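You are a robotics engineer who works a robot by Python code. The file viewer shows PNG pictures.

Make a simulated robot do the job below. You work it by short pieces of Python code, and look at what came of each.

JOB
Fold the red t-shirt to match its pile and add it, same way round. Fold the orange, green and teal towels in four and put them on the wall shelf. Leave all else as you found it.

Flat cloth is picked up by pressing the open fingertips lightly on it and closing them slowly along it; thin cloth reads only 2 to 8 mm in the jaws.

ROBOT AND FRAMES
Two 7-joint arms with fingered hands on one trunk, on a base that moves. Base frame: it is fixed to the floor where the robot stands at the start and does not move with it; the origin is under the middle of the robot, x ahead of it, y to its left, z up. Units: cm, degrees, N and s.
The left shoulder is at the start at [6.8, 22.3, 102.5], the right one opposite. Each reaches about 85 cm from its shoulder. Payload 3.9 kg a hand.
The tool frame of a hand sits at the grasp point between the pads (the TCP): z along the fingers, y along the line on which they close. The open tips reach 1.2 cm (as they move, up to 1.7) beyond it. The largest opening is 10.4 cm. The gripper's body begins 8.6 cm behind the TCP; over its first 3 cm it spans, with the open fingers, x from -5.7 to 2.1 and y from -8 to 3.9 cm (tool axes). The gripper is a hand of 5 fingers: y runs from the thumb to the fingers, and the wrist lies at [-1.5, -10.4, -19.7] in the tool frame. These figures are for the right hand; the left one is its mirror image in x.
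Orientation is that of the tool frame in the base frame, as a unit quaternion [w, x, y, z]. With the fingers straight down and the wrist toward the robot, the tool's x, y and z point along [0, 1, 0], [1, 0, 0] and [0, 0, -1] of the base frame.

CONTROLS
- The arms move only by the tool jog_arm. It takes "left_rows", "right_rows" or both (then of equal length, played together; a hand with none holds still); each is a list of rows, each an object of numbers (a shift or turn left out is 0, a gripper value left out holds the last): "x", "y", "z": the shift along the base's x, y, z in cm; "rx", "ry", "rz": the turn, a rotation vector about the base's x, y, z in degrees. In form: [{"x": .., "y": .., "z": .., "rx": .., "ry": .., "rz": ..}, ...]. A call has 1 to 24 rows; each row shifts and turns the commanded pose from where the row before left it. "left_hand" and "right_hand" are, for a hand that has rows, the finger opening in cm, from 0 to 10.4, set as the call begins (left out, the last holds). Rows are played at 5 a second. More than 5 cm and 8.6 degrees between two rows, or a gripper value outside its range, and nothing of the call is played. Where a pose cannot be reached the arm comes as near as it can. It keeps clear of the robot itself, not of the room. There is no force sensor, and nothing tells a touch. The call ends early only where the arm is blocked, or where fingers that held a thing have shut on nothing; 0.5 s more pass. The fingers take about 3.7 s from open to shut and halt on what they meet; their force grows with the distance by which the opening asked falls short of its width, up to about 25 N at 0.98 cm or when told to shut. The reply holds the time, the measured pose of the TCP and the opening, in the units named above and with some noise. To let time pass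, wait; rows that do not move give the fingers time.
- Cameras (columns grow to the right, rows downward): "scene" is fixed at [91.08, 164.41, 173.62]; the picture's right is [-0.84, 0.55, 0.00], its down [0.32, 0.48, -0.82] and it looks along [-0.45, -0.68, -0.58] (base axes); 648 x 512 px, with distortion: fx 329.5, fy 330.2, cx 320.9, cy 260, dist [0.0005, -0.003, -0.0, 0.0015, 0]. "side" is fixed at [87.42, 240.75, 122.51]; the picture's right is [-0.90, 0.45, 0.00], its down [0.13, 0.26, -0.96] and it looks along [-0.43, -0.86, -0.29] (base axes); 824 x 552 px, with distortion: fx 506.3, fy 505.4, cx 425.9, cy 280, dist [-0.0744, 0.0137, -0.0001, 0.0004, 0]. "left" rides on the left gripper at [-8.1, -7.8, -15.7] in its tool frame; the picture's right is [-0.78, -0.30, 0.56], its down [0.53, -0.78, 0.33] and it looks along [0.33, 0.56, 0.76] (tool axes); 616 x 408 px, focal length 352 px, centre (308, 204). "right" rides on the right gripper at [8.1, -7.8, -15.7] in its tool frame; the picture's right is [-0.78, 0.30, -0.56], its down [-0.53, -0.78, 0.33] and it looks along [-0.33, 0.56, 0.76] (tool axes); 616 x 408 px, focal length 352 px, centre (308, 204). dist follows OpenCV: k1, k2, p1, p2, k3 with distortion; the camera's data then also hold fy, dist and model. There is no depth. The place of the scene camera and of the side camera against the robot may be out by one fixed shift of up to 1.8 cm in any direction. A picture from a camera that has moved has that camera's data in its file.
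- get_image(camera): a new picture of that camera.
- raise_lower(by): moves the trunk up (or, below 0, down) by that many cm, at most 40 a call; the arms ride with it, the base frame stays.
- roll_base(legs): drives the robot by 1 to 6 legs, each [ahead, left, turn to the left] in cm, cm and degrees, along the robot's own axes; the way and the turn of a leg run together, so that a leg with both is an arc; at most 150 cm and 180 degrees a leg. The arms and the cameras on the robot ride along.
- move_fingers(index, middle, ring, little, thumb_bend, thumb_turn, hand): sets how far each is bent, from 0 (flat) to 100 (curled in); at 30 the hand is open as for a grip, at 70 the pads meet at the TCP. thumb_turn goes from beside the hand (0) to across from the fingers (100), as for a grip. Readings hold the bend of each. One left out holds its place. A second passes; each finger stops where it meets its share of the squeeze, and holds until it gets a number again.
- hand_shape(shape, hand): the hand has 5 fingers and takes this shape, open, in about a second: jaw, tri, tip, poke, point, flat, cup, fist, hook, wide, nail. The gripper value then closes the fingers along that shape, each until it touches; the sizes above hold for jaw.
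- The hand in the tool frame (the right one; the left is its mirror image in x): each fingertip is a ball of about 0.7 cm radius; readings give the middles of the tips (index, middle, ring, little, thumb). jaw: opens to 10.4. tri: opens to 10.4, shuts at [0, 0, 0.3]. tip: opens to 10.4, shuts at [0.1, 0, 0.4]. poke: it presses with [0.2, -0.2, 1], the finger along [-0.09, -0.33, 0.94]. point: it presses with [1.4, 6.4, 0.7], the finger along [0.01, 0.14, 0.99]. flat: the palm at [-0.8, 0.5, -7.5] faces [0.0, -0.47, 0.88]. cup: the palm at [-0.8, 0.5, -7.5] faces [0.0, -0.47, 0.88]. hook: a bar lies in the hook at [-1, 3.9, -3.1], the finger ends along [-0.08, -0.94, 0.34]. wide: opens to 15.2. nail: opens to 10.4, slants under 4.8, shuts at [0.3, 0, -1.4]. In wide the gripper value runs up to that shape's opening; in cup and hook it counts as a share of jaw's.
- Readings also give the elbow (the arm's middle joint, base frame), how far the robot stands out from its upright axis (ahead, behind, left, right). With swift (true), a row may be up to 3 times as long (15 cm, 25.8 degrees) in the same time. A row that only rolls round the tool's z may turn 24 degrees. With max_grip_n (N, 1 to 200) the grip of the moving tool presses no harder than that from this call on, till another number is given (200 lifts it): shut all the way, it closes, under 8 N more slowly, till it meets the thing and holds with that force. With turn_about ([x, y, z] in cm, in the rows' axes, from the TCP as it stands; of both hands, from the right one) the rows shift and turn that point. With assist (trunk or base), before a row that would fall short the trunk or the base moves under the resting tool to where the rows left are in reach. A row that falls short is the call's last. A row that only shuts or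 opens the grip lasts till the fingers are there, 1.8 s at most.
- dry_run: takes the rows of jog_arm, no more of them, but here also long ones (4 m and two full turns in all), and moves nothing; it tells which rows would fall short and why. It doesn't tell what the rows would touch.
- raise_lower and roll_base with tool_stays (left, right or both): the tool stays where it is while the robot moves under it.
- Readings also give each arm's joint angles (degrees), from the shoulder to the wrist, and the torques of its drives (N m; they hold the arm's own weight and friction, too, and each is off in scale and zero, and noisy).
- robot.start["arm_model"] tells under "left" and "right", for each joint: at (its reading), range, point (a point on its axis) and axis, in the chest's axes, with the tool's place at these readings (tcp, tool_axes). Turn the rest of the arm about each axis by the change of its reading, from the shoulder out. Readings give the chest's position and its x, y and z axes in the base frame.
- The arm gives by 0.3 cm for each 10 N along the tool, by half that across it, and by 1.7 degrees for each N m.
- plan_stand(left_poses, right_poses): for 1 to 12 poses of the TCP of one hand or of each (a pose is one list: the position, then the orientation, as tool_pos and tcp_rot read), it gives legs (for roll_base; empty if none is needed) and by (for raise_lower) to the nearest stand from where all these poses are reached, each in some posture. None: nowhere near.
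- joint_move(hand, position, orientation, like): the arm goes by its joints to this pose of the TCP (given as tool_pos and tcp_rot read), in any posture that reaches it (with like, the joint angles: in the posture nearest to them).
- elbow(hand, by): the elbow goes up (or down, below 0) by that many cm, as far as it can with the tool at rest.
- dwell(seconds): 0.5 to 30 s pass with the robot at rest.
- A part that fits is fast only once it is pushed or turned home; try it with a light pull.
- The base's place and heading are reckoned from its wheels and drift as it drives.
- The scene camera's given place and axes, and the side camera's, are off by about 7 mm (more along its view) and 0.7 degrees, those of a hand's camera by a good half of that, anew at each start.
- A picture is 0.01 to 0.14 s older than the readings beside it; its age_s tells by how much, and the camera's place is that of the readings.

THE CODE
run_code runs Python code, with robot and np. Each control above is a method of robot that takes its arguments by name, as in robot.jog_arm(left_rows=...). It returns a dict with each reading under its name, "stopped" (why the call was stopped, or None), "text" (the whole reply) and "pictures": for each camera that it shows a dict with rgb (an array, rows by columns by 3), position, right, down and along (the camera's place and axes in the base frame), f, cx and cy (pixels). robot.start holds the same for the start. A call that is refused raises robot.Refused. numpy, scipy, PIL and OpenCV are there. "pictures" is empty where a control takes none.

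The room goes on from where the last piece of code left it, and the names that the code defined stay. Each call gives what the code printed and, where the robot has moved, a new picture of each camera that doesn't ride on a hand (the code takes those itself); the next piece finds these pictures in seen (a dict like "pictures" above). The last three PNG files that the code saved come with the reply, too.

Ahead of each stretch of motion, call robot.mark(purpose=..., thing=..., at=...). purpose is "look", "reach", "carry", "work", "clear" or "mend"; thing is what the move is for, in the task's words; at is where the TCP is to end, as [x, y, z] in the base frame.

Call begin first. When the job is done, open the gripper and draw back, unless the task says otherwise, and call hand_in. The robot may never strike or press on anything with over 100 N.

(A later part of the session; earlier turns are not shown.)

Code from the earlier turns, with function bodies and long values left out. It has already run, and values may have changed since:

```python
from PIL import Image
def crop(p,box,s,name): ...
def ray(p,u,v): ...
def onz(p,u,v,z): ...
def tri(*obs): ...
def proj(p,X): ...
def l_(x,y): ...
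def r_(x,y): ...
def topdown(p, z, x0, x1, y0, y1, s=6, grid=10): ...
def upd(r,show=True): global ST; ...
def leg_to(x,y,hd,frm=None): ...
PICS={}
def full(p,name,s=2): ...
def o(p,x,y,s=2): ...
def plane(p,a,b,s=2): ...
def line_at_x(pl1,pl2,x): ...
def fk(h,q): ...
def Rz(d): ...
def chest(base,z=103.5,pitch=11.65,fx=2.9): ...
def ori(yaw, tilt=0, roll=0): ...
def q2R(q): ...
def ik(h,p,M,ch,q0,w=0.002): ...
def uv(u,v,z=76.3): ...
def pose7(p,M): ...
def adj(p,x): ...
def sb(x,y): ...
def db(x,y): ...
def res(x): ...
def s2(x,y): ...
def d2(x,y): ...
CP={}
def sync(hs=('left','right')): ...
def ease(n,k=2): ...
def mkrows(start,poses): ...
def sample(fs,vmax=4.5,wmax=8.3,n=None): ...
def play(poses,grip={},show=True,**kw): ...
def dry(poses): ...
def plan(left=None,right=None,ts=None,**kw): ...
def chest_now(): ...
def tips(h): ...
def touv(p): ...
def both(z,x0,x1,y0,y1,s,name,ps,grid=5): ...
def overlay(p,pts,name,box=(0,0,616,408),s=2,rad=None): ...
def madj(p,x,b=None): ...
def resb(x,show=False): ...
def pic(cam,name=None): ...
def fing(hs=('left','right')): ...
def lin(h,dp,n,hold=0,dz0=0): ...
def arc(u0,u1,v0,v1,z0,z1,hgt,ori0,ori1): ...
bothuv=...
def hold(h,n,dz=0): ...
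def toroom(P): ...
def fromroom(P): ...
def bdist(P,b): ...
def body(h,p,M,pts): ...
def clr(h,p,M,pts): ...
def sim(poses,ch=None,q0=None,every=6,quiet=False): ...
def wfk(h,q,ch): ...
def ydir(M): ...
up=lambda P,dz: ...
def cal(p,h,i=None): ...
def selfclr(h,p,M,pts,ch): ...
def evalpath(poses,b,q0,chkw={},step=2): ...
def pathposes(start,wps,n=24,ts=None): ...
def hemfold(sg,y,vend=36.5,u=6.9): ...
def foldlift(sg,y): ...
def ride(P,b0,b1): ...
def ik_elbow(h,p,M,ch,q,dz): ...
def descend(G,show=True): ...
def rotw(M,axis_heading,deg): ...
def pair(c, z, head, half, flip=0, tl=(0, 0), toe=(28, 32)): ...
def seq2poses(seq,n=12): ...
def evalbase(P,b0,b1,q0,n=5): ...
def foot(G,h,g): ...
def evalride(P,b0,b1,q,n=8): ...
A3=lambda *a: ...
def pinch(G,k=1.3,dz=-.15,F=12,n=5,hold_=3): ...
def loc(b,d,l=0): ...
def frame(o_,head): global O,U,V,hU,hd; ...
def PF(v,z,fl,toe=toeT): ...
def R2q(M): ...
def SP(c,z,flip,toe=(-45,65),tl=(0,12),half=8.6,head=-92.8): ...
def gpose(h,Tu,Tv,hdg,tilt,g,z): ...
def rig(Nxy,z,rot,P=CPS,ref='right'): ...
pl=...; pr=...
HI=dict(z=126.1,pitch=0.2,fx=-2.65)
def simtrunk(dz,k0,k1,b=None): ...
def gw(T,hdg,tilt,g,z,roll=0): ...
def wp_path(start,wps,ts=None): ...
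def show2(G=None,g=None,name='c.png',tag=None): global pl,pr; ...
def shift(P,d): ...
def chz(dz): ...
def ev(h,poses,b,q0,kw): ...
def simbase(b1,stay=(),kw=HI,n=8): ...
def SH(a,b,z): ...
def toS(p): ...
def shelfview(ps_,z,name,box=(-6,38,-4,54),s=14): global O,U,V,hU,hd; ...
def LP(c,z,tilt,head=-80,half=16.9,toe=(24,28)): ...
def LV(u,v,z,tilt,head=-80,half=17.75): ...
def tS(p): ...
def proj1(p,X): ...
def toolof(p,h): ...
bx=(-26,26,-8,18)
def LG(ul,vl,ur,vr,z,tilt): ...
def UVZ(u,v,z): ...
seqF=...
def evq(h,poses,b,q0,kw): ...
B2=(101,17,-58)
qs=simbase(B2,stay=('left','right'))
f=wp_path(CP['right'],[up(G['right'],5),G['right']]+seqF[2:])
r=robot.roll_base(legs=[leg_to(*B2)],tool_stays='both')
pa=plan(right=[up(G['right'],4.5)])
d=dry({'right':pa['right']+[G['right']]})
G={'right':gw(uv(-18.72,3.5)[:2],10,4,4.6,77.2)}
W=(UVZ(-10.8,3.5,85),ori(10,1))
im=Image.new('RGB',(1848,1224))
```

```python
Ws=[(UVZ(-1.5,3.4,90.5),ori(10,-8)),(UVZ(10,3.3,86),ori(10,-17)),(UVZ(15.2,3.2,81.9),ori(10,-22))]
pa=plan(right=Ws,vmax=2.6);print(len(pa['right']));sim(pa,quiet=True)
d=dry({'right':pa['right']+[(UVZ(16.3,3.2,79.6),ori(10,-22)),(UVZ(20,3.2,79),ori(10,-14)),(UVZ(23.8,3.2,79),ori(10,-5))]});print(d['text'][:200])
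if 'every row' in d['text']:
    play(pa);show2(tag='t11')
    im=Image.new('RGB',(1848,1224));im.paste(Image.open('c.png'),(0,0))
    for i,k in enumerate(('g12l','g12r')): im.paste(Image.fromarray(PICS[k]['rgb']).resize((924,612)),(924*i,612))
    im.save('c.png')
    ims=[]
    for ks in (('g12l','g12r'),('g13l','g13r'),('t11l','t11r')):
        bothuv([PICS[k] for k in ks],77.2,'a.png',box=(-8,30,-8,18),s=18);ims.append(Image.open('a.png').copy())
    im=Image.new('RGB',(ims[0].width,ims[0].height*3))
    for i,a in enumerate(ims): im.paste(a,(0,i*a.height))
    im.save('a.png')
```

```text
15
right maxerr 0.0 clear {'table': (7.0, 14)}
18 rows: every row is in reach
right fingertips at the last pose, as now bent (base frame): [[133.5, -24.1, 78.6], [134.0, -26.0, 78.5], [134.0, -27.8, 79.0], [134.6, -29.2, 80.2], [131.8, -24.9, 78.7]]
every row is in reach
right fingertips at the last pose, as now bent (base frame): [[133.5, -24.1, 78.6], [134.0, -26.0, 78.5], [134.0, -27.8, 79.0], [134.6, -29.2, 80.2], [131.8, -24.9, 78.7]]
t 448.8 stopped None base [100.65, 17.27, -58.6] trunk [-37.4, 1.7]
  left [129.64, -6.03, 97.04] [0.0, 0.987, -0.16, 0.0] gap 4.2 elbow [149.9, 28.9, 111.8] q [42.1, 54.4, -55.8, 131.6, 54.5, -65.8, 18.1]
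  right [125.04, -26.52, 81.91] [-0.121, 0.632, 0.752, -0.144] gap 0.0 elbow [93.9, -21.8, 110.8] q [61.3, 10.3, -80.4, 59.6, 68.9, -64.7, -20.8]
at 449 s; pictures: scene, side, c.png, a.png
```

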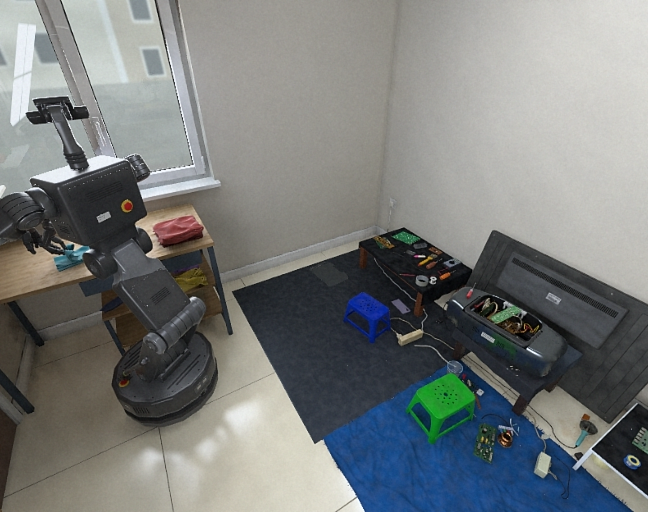

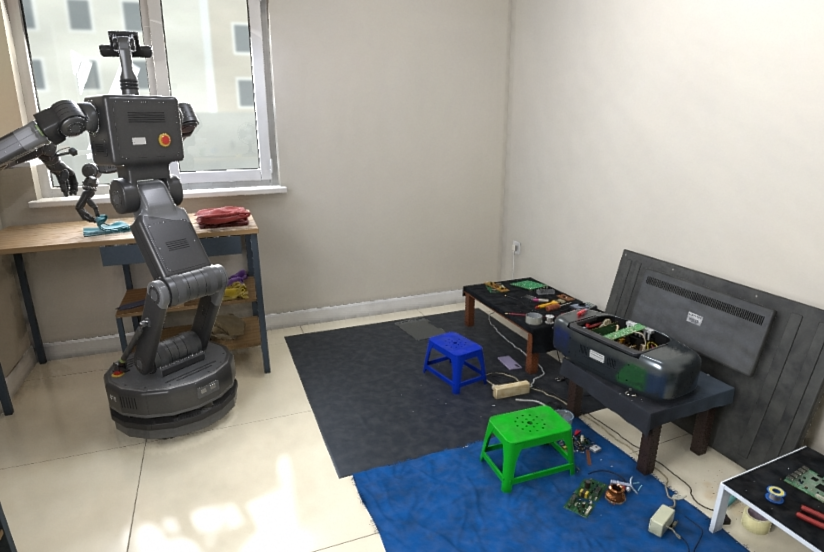

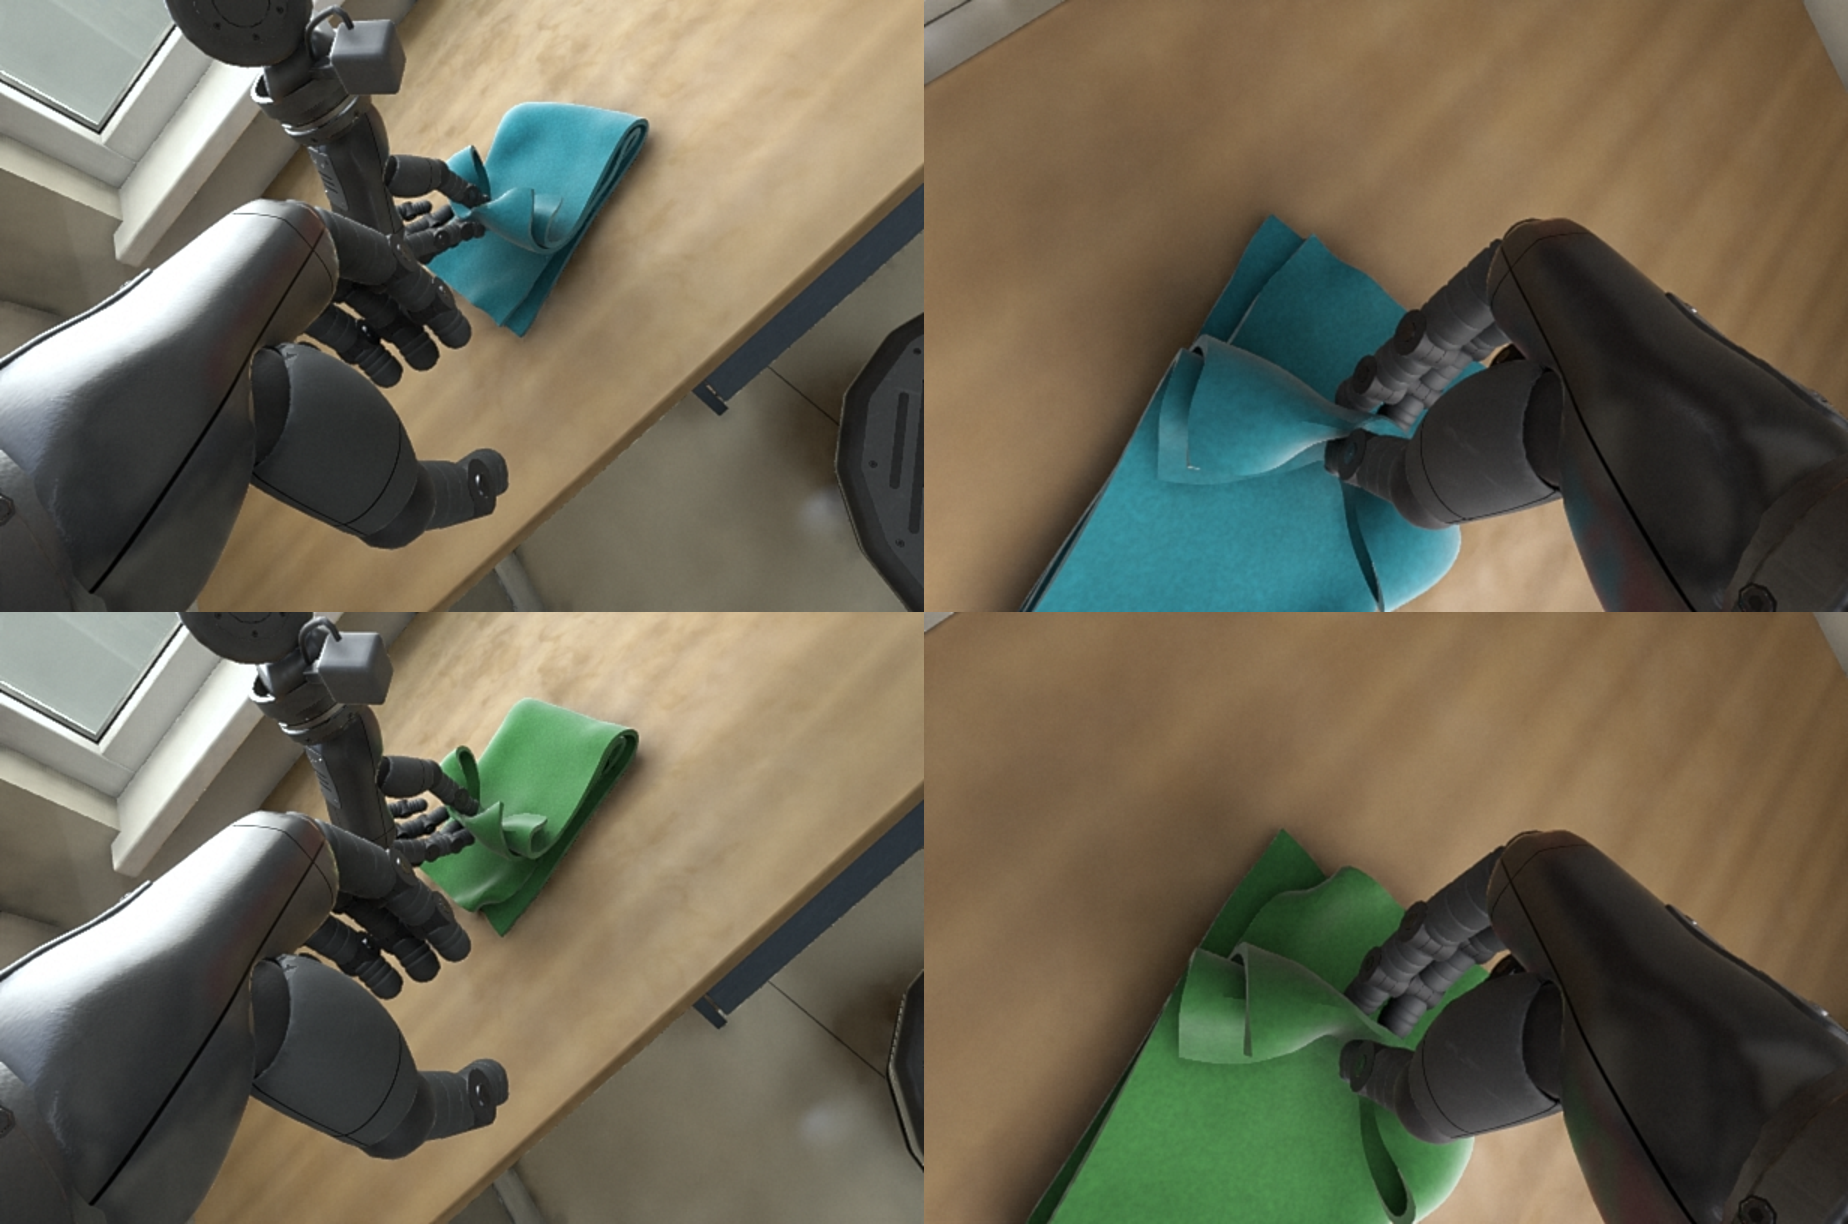

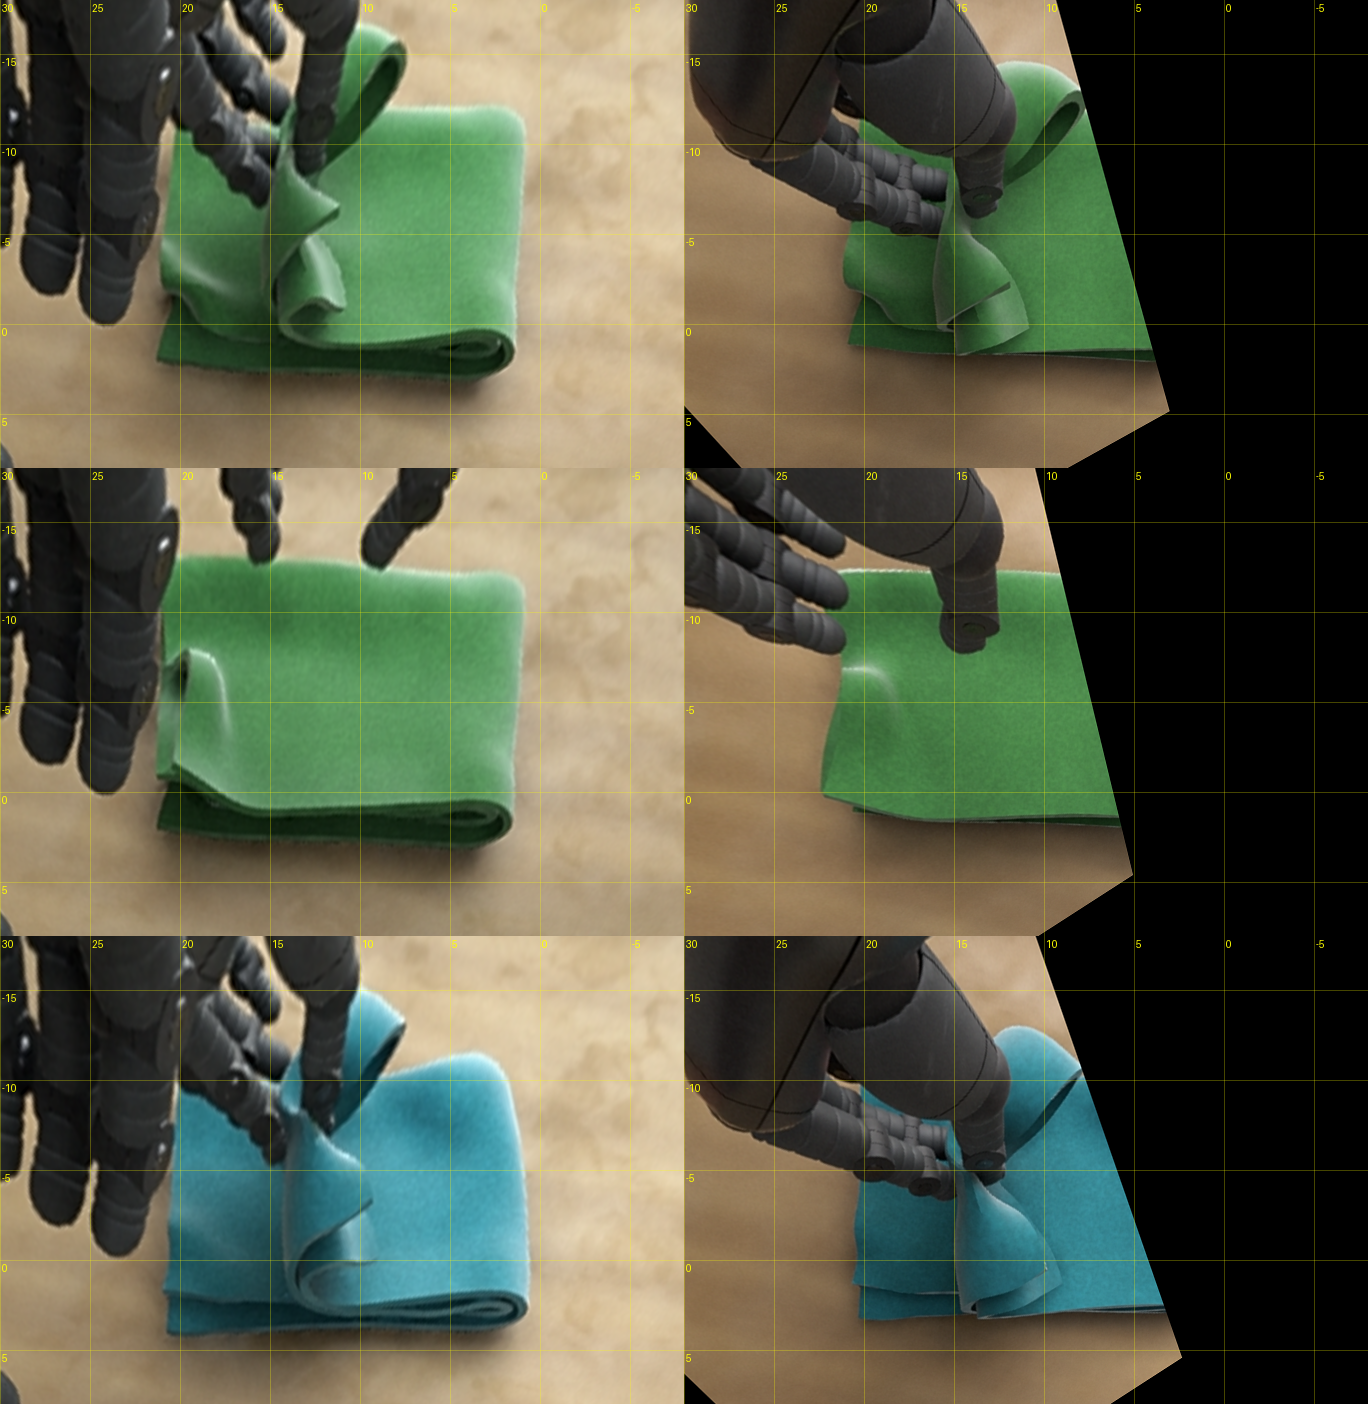

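```python
pa=plan(right=[(UVZ(15.8,3.2,79.7),ori(10,-22))],n=3);play(pa,show=False)
rows=[]
for u,z,t in ((16.1,79.6,-21),(16.5,79.5,-19.5),(17.1,79.4,-17),(17.9,79.3,-14),(18.9,79.15,-11),(20,79.05,-8),(21.1,79,-5),(22.2,79,-3),(23.2,79.1,-1),(23.8,80.2,0),(23.4,82.8,1)):
    rows.append((UVZ(u,3.2,z),ori(10,t)))
f=wp_path(rows[-1],[(UVZ(19.5,3.2,85.5),ori(10,3)),(UVZ(13,3.2,86),ori(10,4))]);rows+=[f(t) for t in (.25,.55,.8,1)]
d=dry({'right':rows});print(d['text'][:40])
play({'right':rows},grip={'right':3.4});show2(tag='t12');bothuv([pl,pr],77.4,'a.png',box=(-8,30,-8,18),s=22)
```

```text
15 rows: every row is in reach
right fingertips at the last pose, as now bent (base frame): [[122.8, -26.0, 85.6], [123.3, -27.9, 85.6], [123.4, -29.7, 86.0], [123.7, -31.2, 87.2], [121.2, -26.9, 85.5]]
every row is in reach
right fingertips a
t 453.7 stopped None base [100.65, 17.27, -58.6] trunk [-37.4, 1.7]
  left [129.64, -6.06, 97.03] [0.0, 0.987, -0.16, 0.0] gap 4.2 elbow [149.9, 28.9, 111.7] q [42.3, 54.4, -55.7, 131.6, 54.7, -65.9, 18.1]
  right [122.84, -26.98, 86.0] [0.02, 0.643, 0.765, 0.027] gap 3.4 elbow [82.3, -23.0, 108.5] q [52.0, 29.4, -69.0, 81.8, 76.3, -48.3, -28.8]
at 454 s; pictures: scene, side, c.png, a.png
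```

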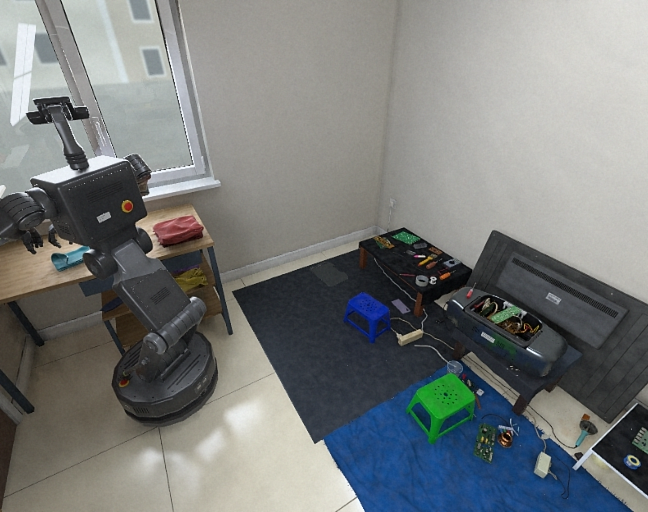

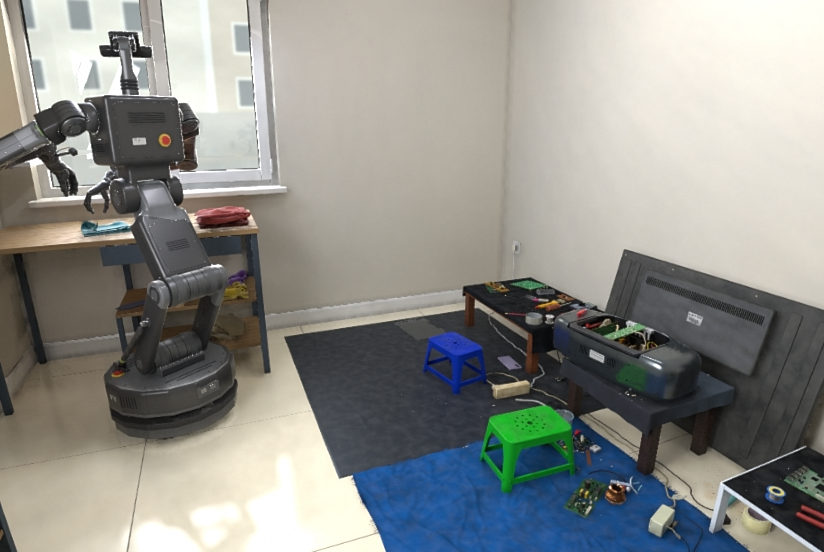

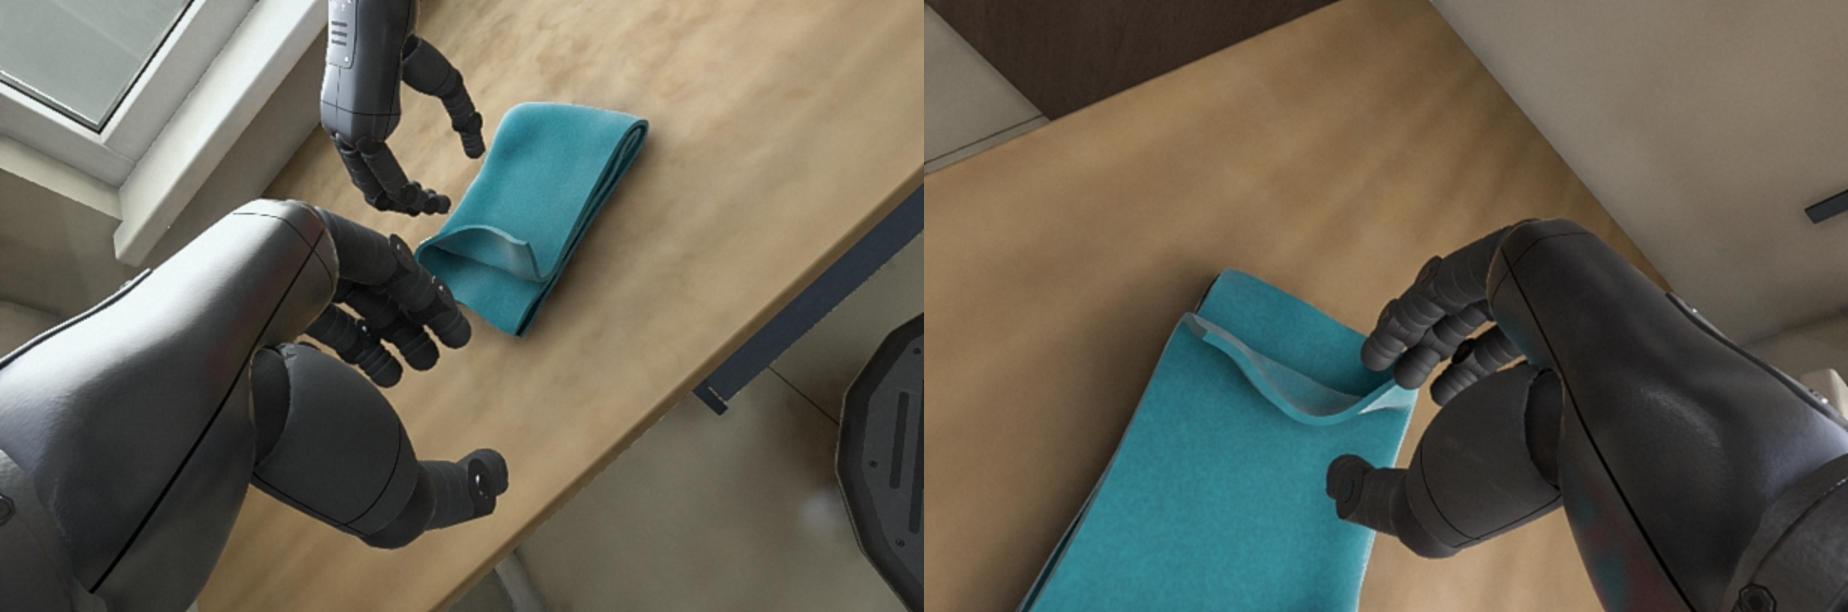

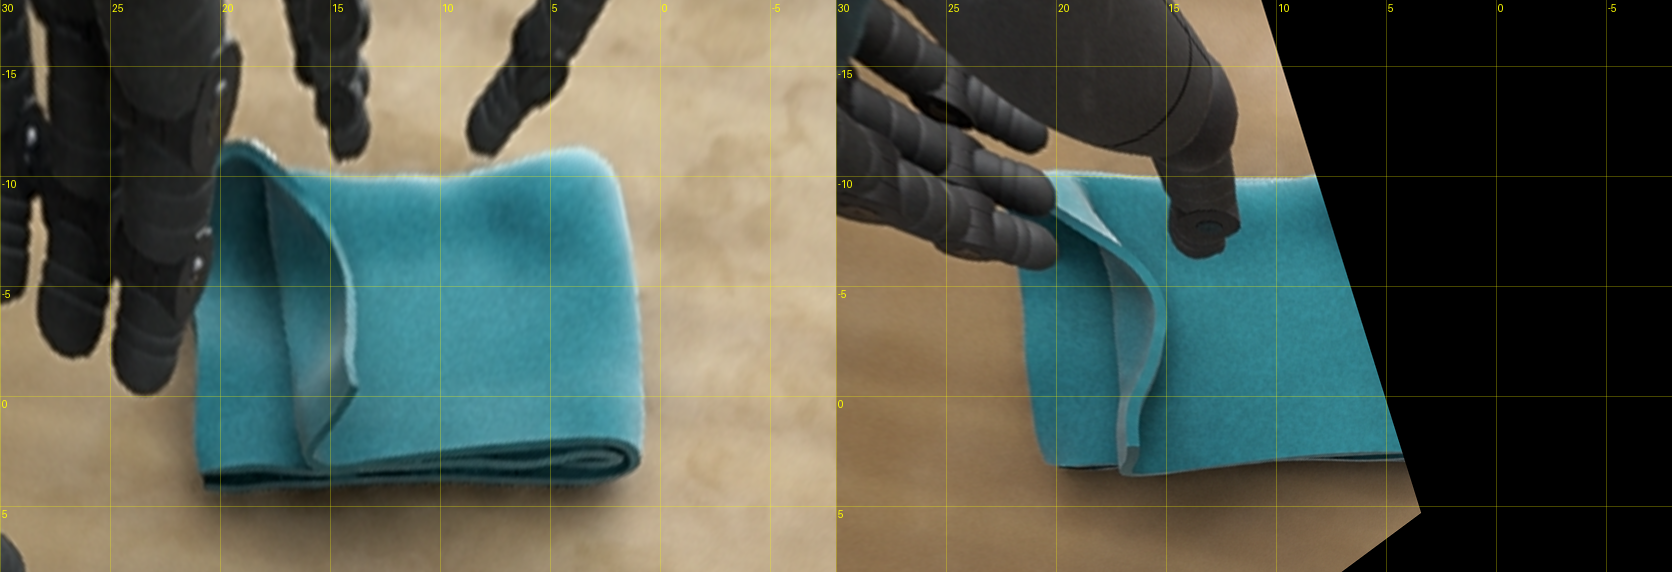

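```python
rows=[]
for u,z,t in ((11.2,84.2,0),(10.2,82,-4),(10.4,80.3,-7),(11.6,79.7,-8),(13.2,79.55,-8),(14.8,79.4,-8),(16.2,79.3,-8),(17.4,79.2,-8),(18.3,79.2,-8),(19.0,79.3,-8),(19.6,80.3,-8),(19.6,82.6,-6)):
    rows.append((UVZ(u,2.4,z),ori(10,t)))
f=wp_path(rows[-1],[(UVZ(17,2.8,85.5),ori(10,0)),(UVZ(12,3.2,86),ori(10,4))]);rows+=[f(t) for t in (.3,.65,1)]
d=dry({'right':rows});print(d['text'][:40])
robot.mark(purpose='work',thing='teal towel',at=[float(v) for v in UVZ(19,2.4,79.3)])
play({'right':rows});show2(tag='t13');bothuv([pl,pr],77.4,'a.png',box=(-8,30,-8,18),s=22)
```

```text
15 rows: every row is in reach
right fingertips at the last pose, as now bent (base frame): [[124.2, -26.1, 85.8], [124.5, -27.8, 85.8], [124.8, -29.4, 86.1], [125.2, -30.9, 87.4], [119.5, -27.5, 85.5]]
every row is in reach
right fingertips a
t 457.3 stopped None base [100.65, 17.27, -58.6] trunk [-37.4, 1.7]
  left [129.64, -6.05, 97.02] [0.0, 0.987, -0.16, 0.0] gap 4.2 elbow [149.9, 28.9, 111.8] q [42.2, 54.4, -55.8, 131.5, 54.6, -65.8, 18.0]
  right [121.82, -27.15, 85.98] [0.022, 0.642, 0.766, 0.026] gap 3.5 elbow [81.3, -23.0, 108.6] q [51.4, 31.1, -68.8, 83.2, 76.7, -47.9, -29.3]
at 457 s; pictures: scene, side, c.png, a.png
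```

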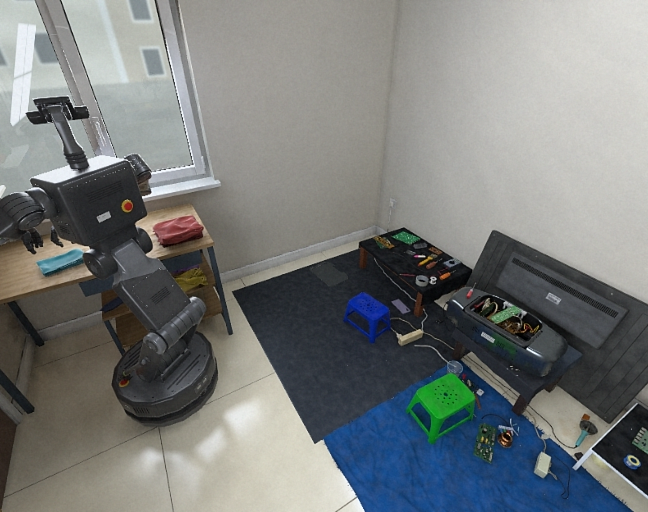

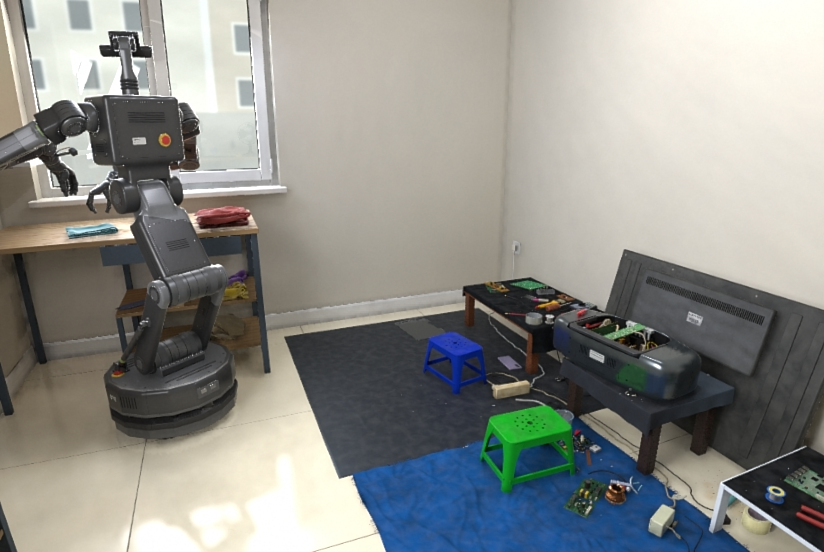

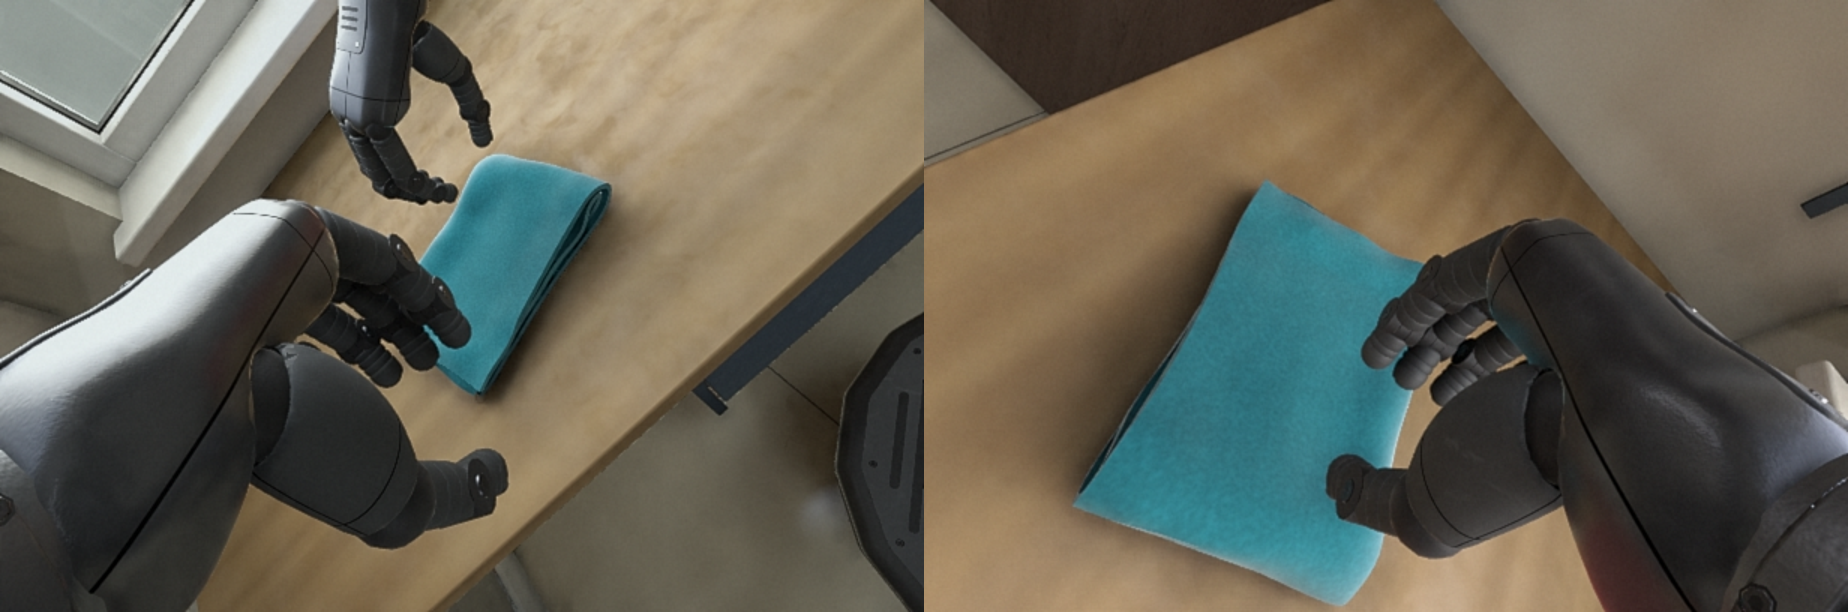

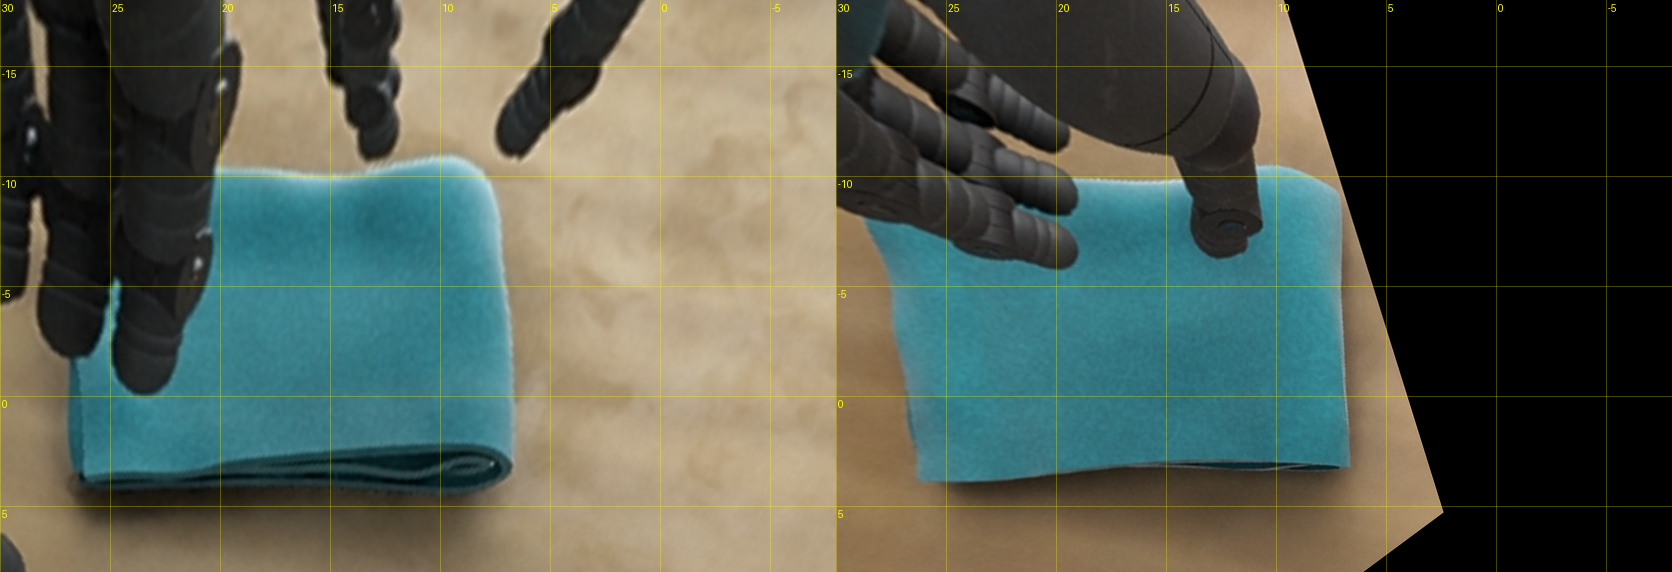

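```python
G={'right':gw(uv(6.1,3.2)[:2],10,8,4.3,77.15)}
robot.mark(purpose='reach',thing='teal towel',at=[float(v) for v in G['right'][0]])
pa=plan(right=[up(G['right'],4.8)],n=4);play(pa,grip={'right':4.3});show2(G,{'right':4.3},tag='t14')
im=Image.new('RGB',(1848,1224));im.paste(Image.open('c.png'),(0,0))
Pg=toolof(PICS['g14r'],'right');Gg=(A3(Pg[0][0],Pg[0][1],77.15),Pg[1])
im.paste(Image.fromarray(PICS['g14l']['rgb']).resize((924,612)),(0,612));im.paste(overlay(PICS['g14r'],foot(Gg,'right',4.3),None,s=1.5,rad=.7),(924,612))
im.save('c.png');bothuv([pl,pr],77.4,'a.png',box=(-8,30,-8,18),s=22)
```

```text
t 459.3 stopped None base [100.65, 17.27, -58.6] trunk [-37.4, 1.7]
  left [129.59, -6.06, 97.05] [0.0, 0.987, -0.16, 0.001] gap 4.2 elbow [149.9, 28.9, 111.8] q [42.2, 54.4, -55.8, 131.5, 54.6, -65.8, 18.0]
  right [118.9, -27.65, 81.9] [0.045, 0.641, 0.765, 0.053] gap 4.24 elbow [78.3, -21.4, 106.6] q [44.4, 34.3, -66.3, 81.1, 83.1, -41.4, -41.7]
at 459 s; pictures: scene, side, c.png, a.png
```

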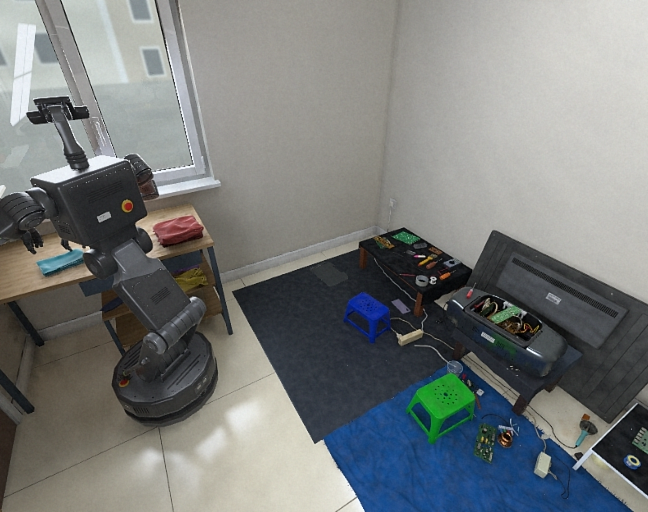

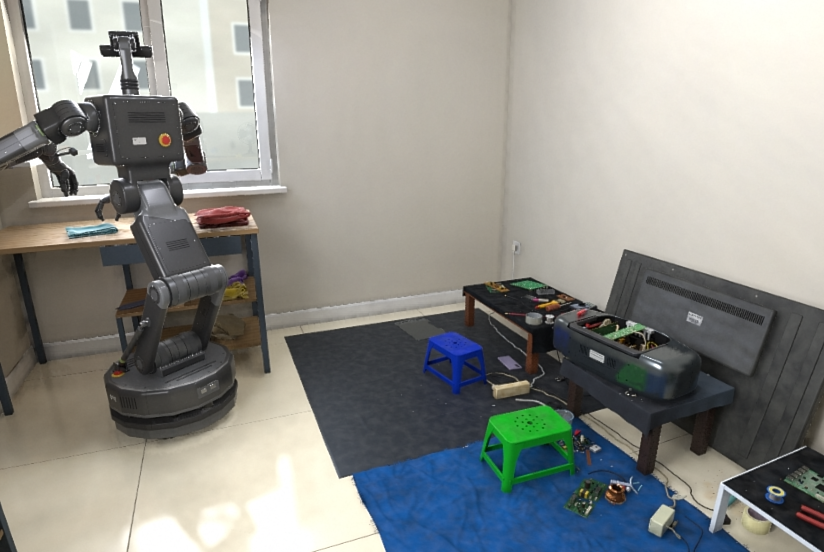

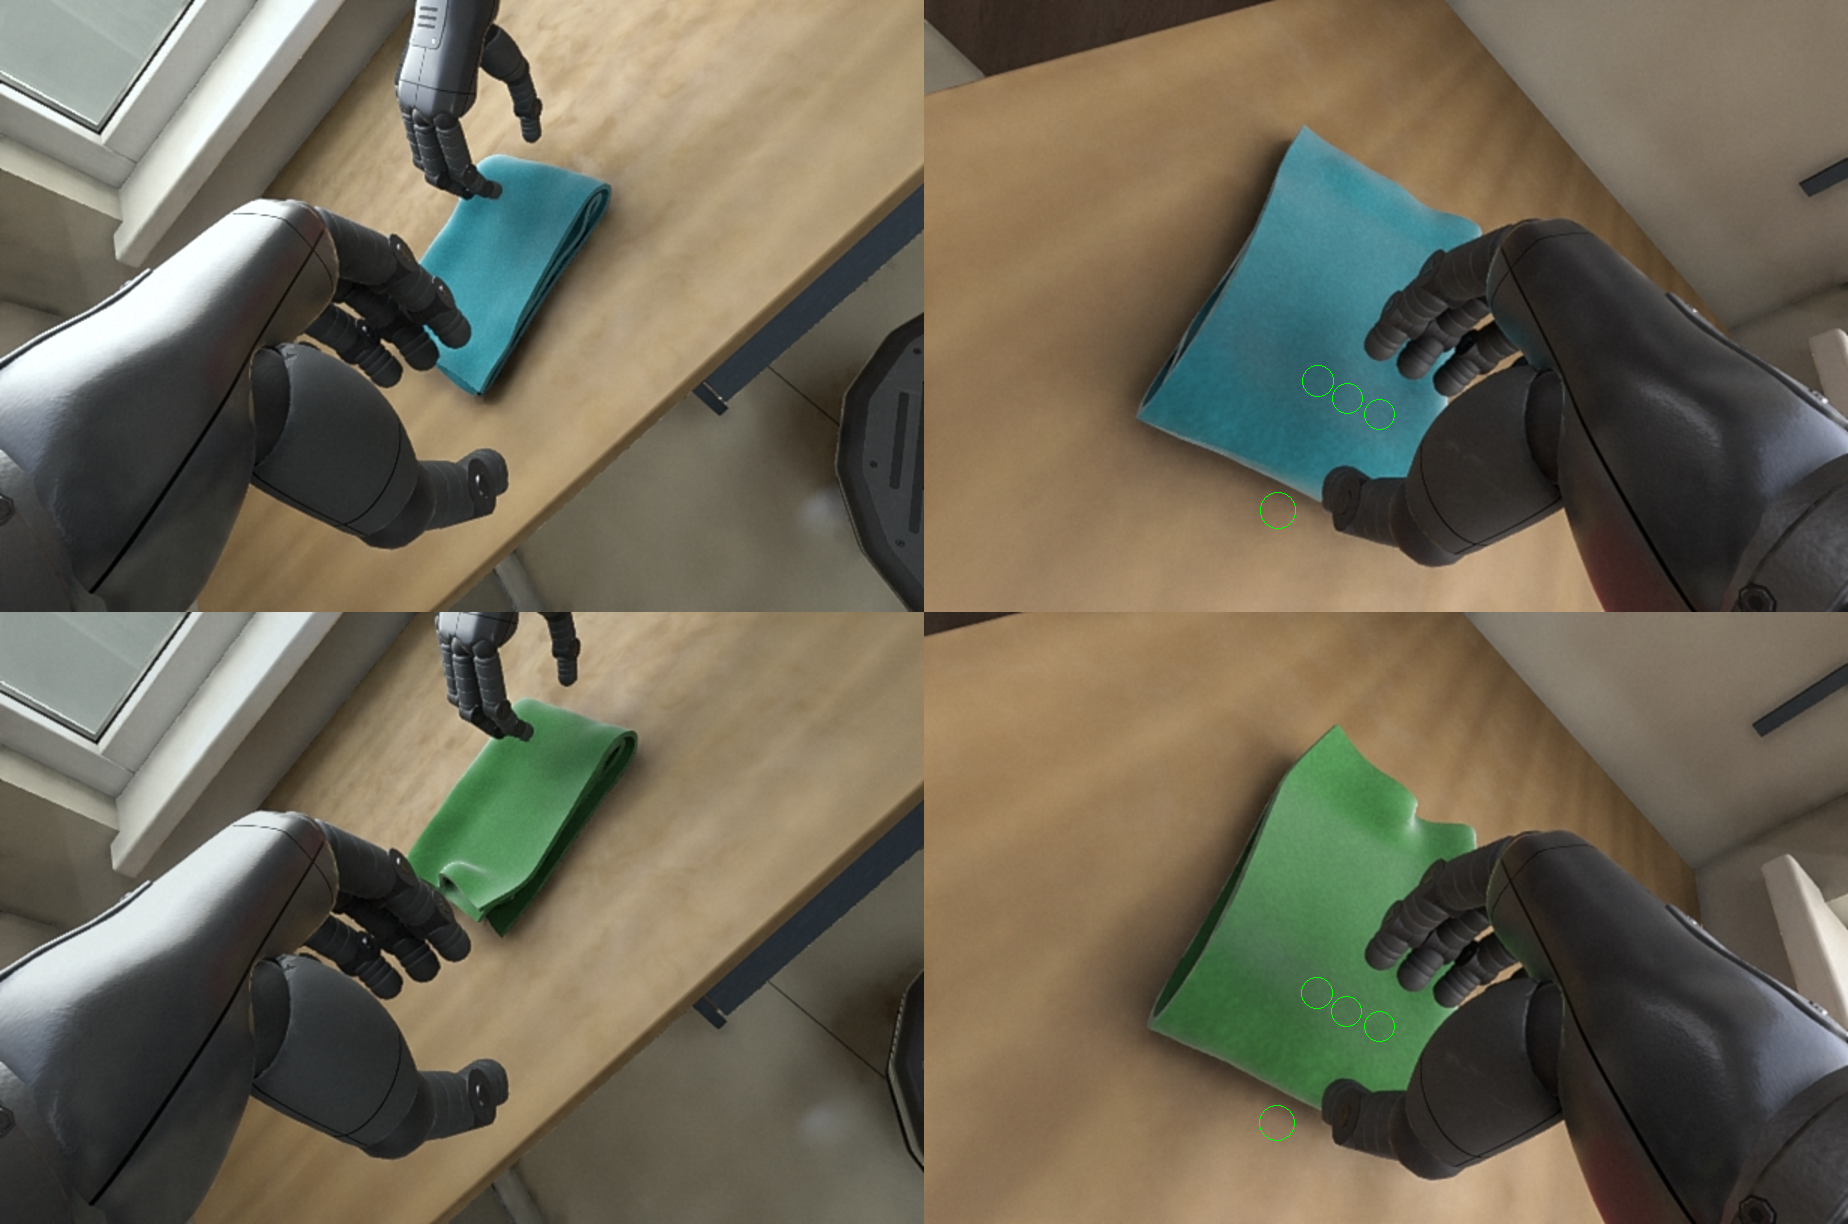

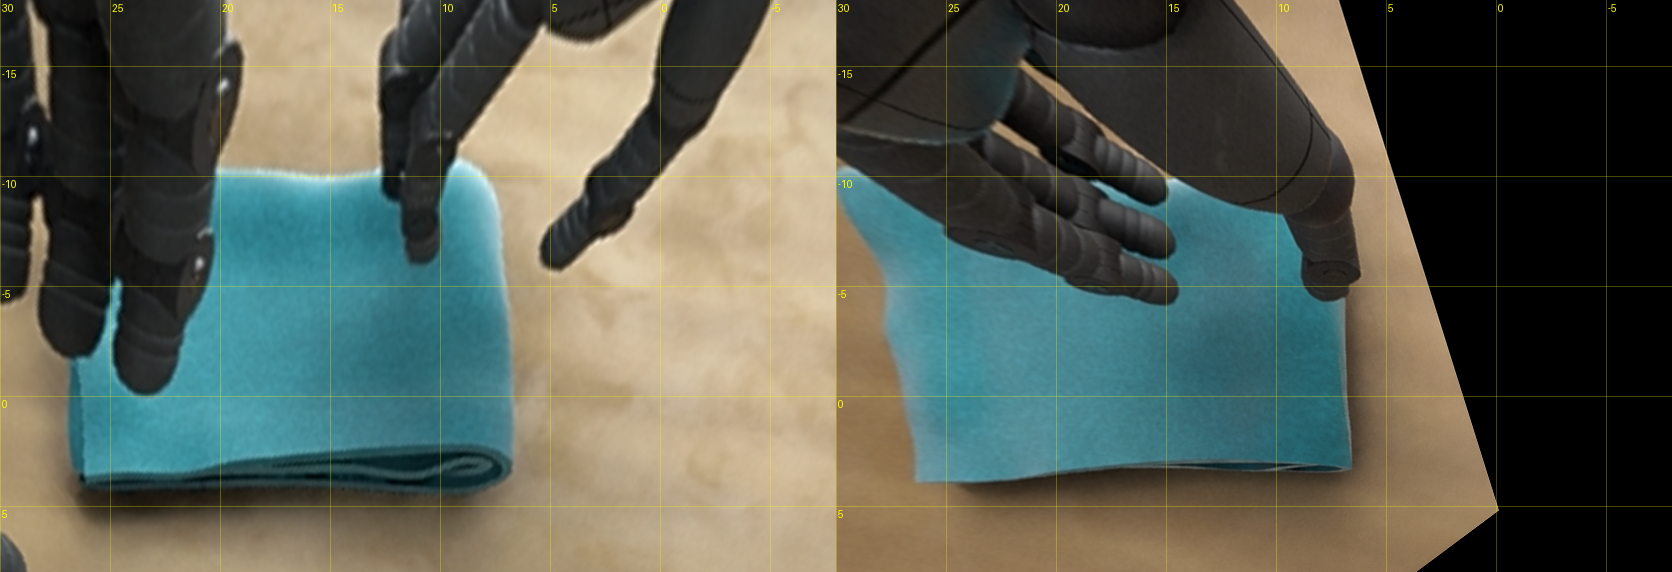

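```python
descend(G,show=False);pinch(G,k=1.65,dz=-.15,F=18,n=8)
robot.mark(purpose='carry',thing='teal towel',at=[float(v) for v in SH(8,8.6,111.75)])
W=(UVZ(13.3,3.3,85),ori(10,10))
play(plan(right=[W],n=5));fing(('right',));show2(tag='t15')
im=Image.new('RGB',(1848,1224));im.paste(Image.open('c.png'),(0,0))
for i,k in enumerate(('g15l','g15r')): im.paste(Image.fromarray(PICS[k]['rgb']).resize((924,612)),(924*i,612))
im.save('c.png')
```

```text
right cmd [120.49 -27.31  77.  ] meas [120.88, -27.46, 77.84] gap 0.9 [[0.73, 0.95, 0.37], [-1.11, 1.08, 0.29], [-2.76, 0.79, 0.02], [-4.28, 0.6, -1.23], [0.07, -1.54, 0.2]] [68.0, 68.0, 70.0, 71.0, 63.0, 100.0] [6.66, 2.97, 0.75, 0.95, -0.37, -0.87, -0.03]
t 465.4 stopped None base [100.65, 17.27, -58.6] trunk [-37.4, 1.7]
  left [129.61, -6.06, 97.05] [0.0, 0.987, -0.16, 0.001] gap 4.2 elbow [149.9, 28.9, 111.8] q [42.2, 54.4, -55.7, 131.6, 54.7, -65.9, 18.0]
  right [123.24, -26.94, 85.02] [0.056, 0.64, 0.763, 0.067] gap 0.46 elbow [81.2, -22.0, 107.1] q [48.1, 30.1, -66.7, 80.6, 81.0, -42.3, -36.5]
right cmd [123.17 -26.94  85.  ] meas [123.24, -26.94, 85.02] gap 0.46 [[0.5, 0.97, 0.53], [-1.04, 0.92, 0.4], [-2.85, 0.66, 0.02], [-4.24, 0.42, -1.17], [0.05, -1.35, 0.27]] [67.0, 68.0, 70.0, 71.0, 66.0, 100.0] [14.34, 2.05, 6.81, 4.27, 0.45, 0.63, 0.03]
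at 465 s; pictures: scene, side, c.png
```

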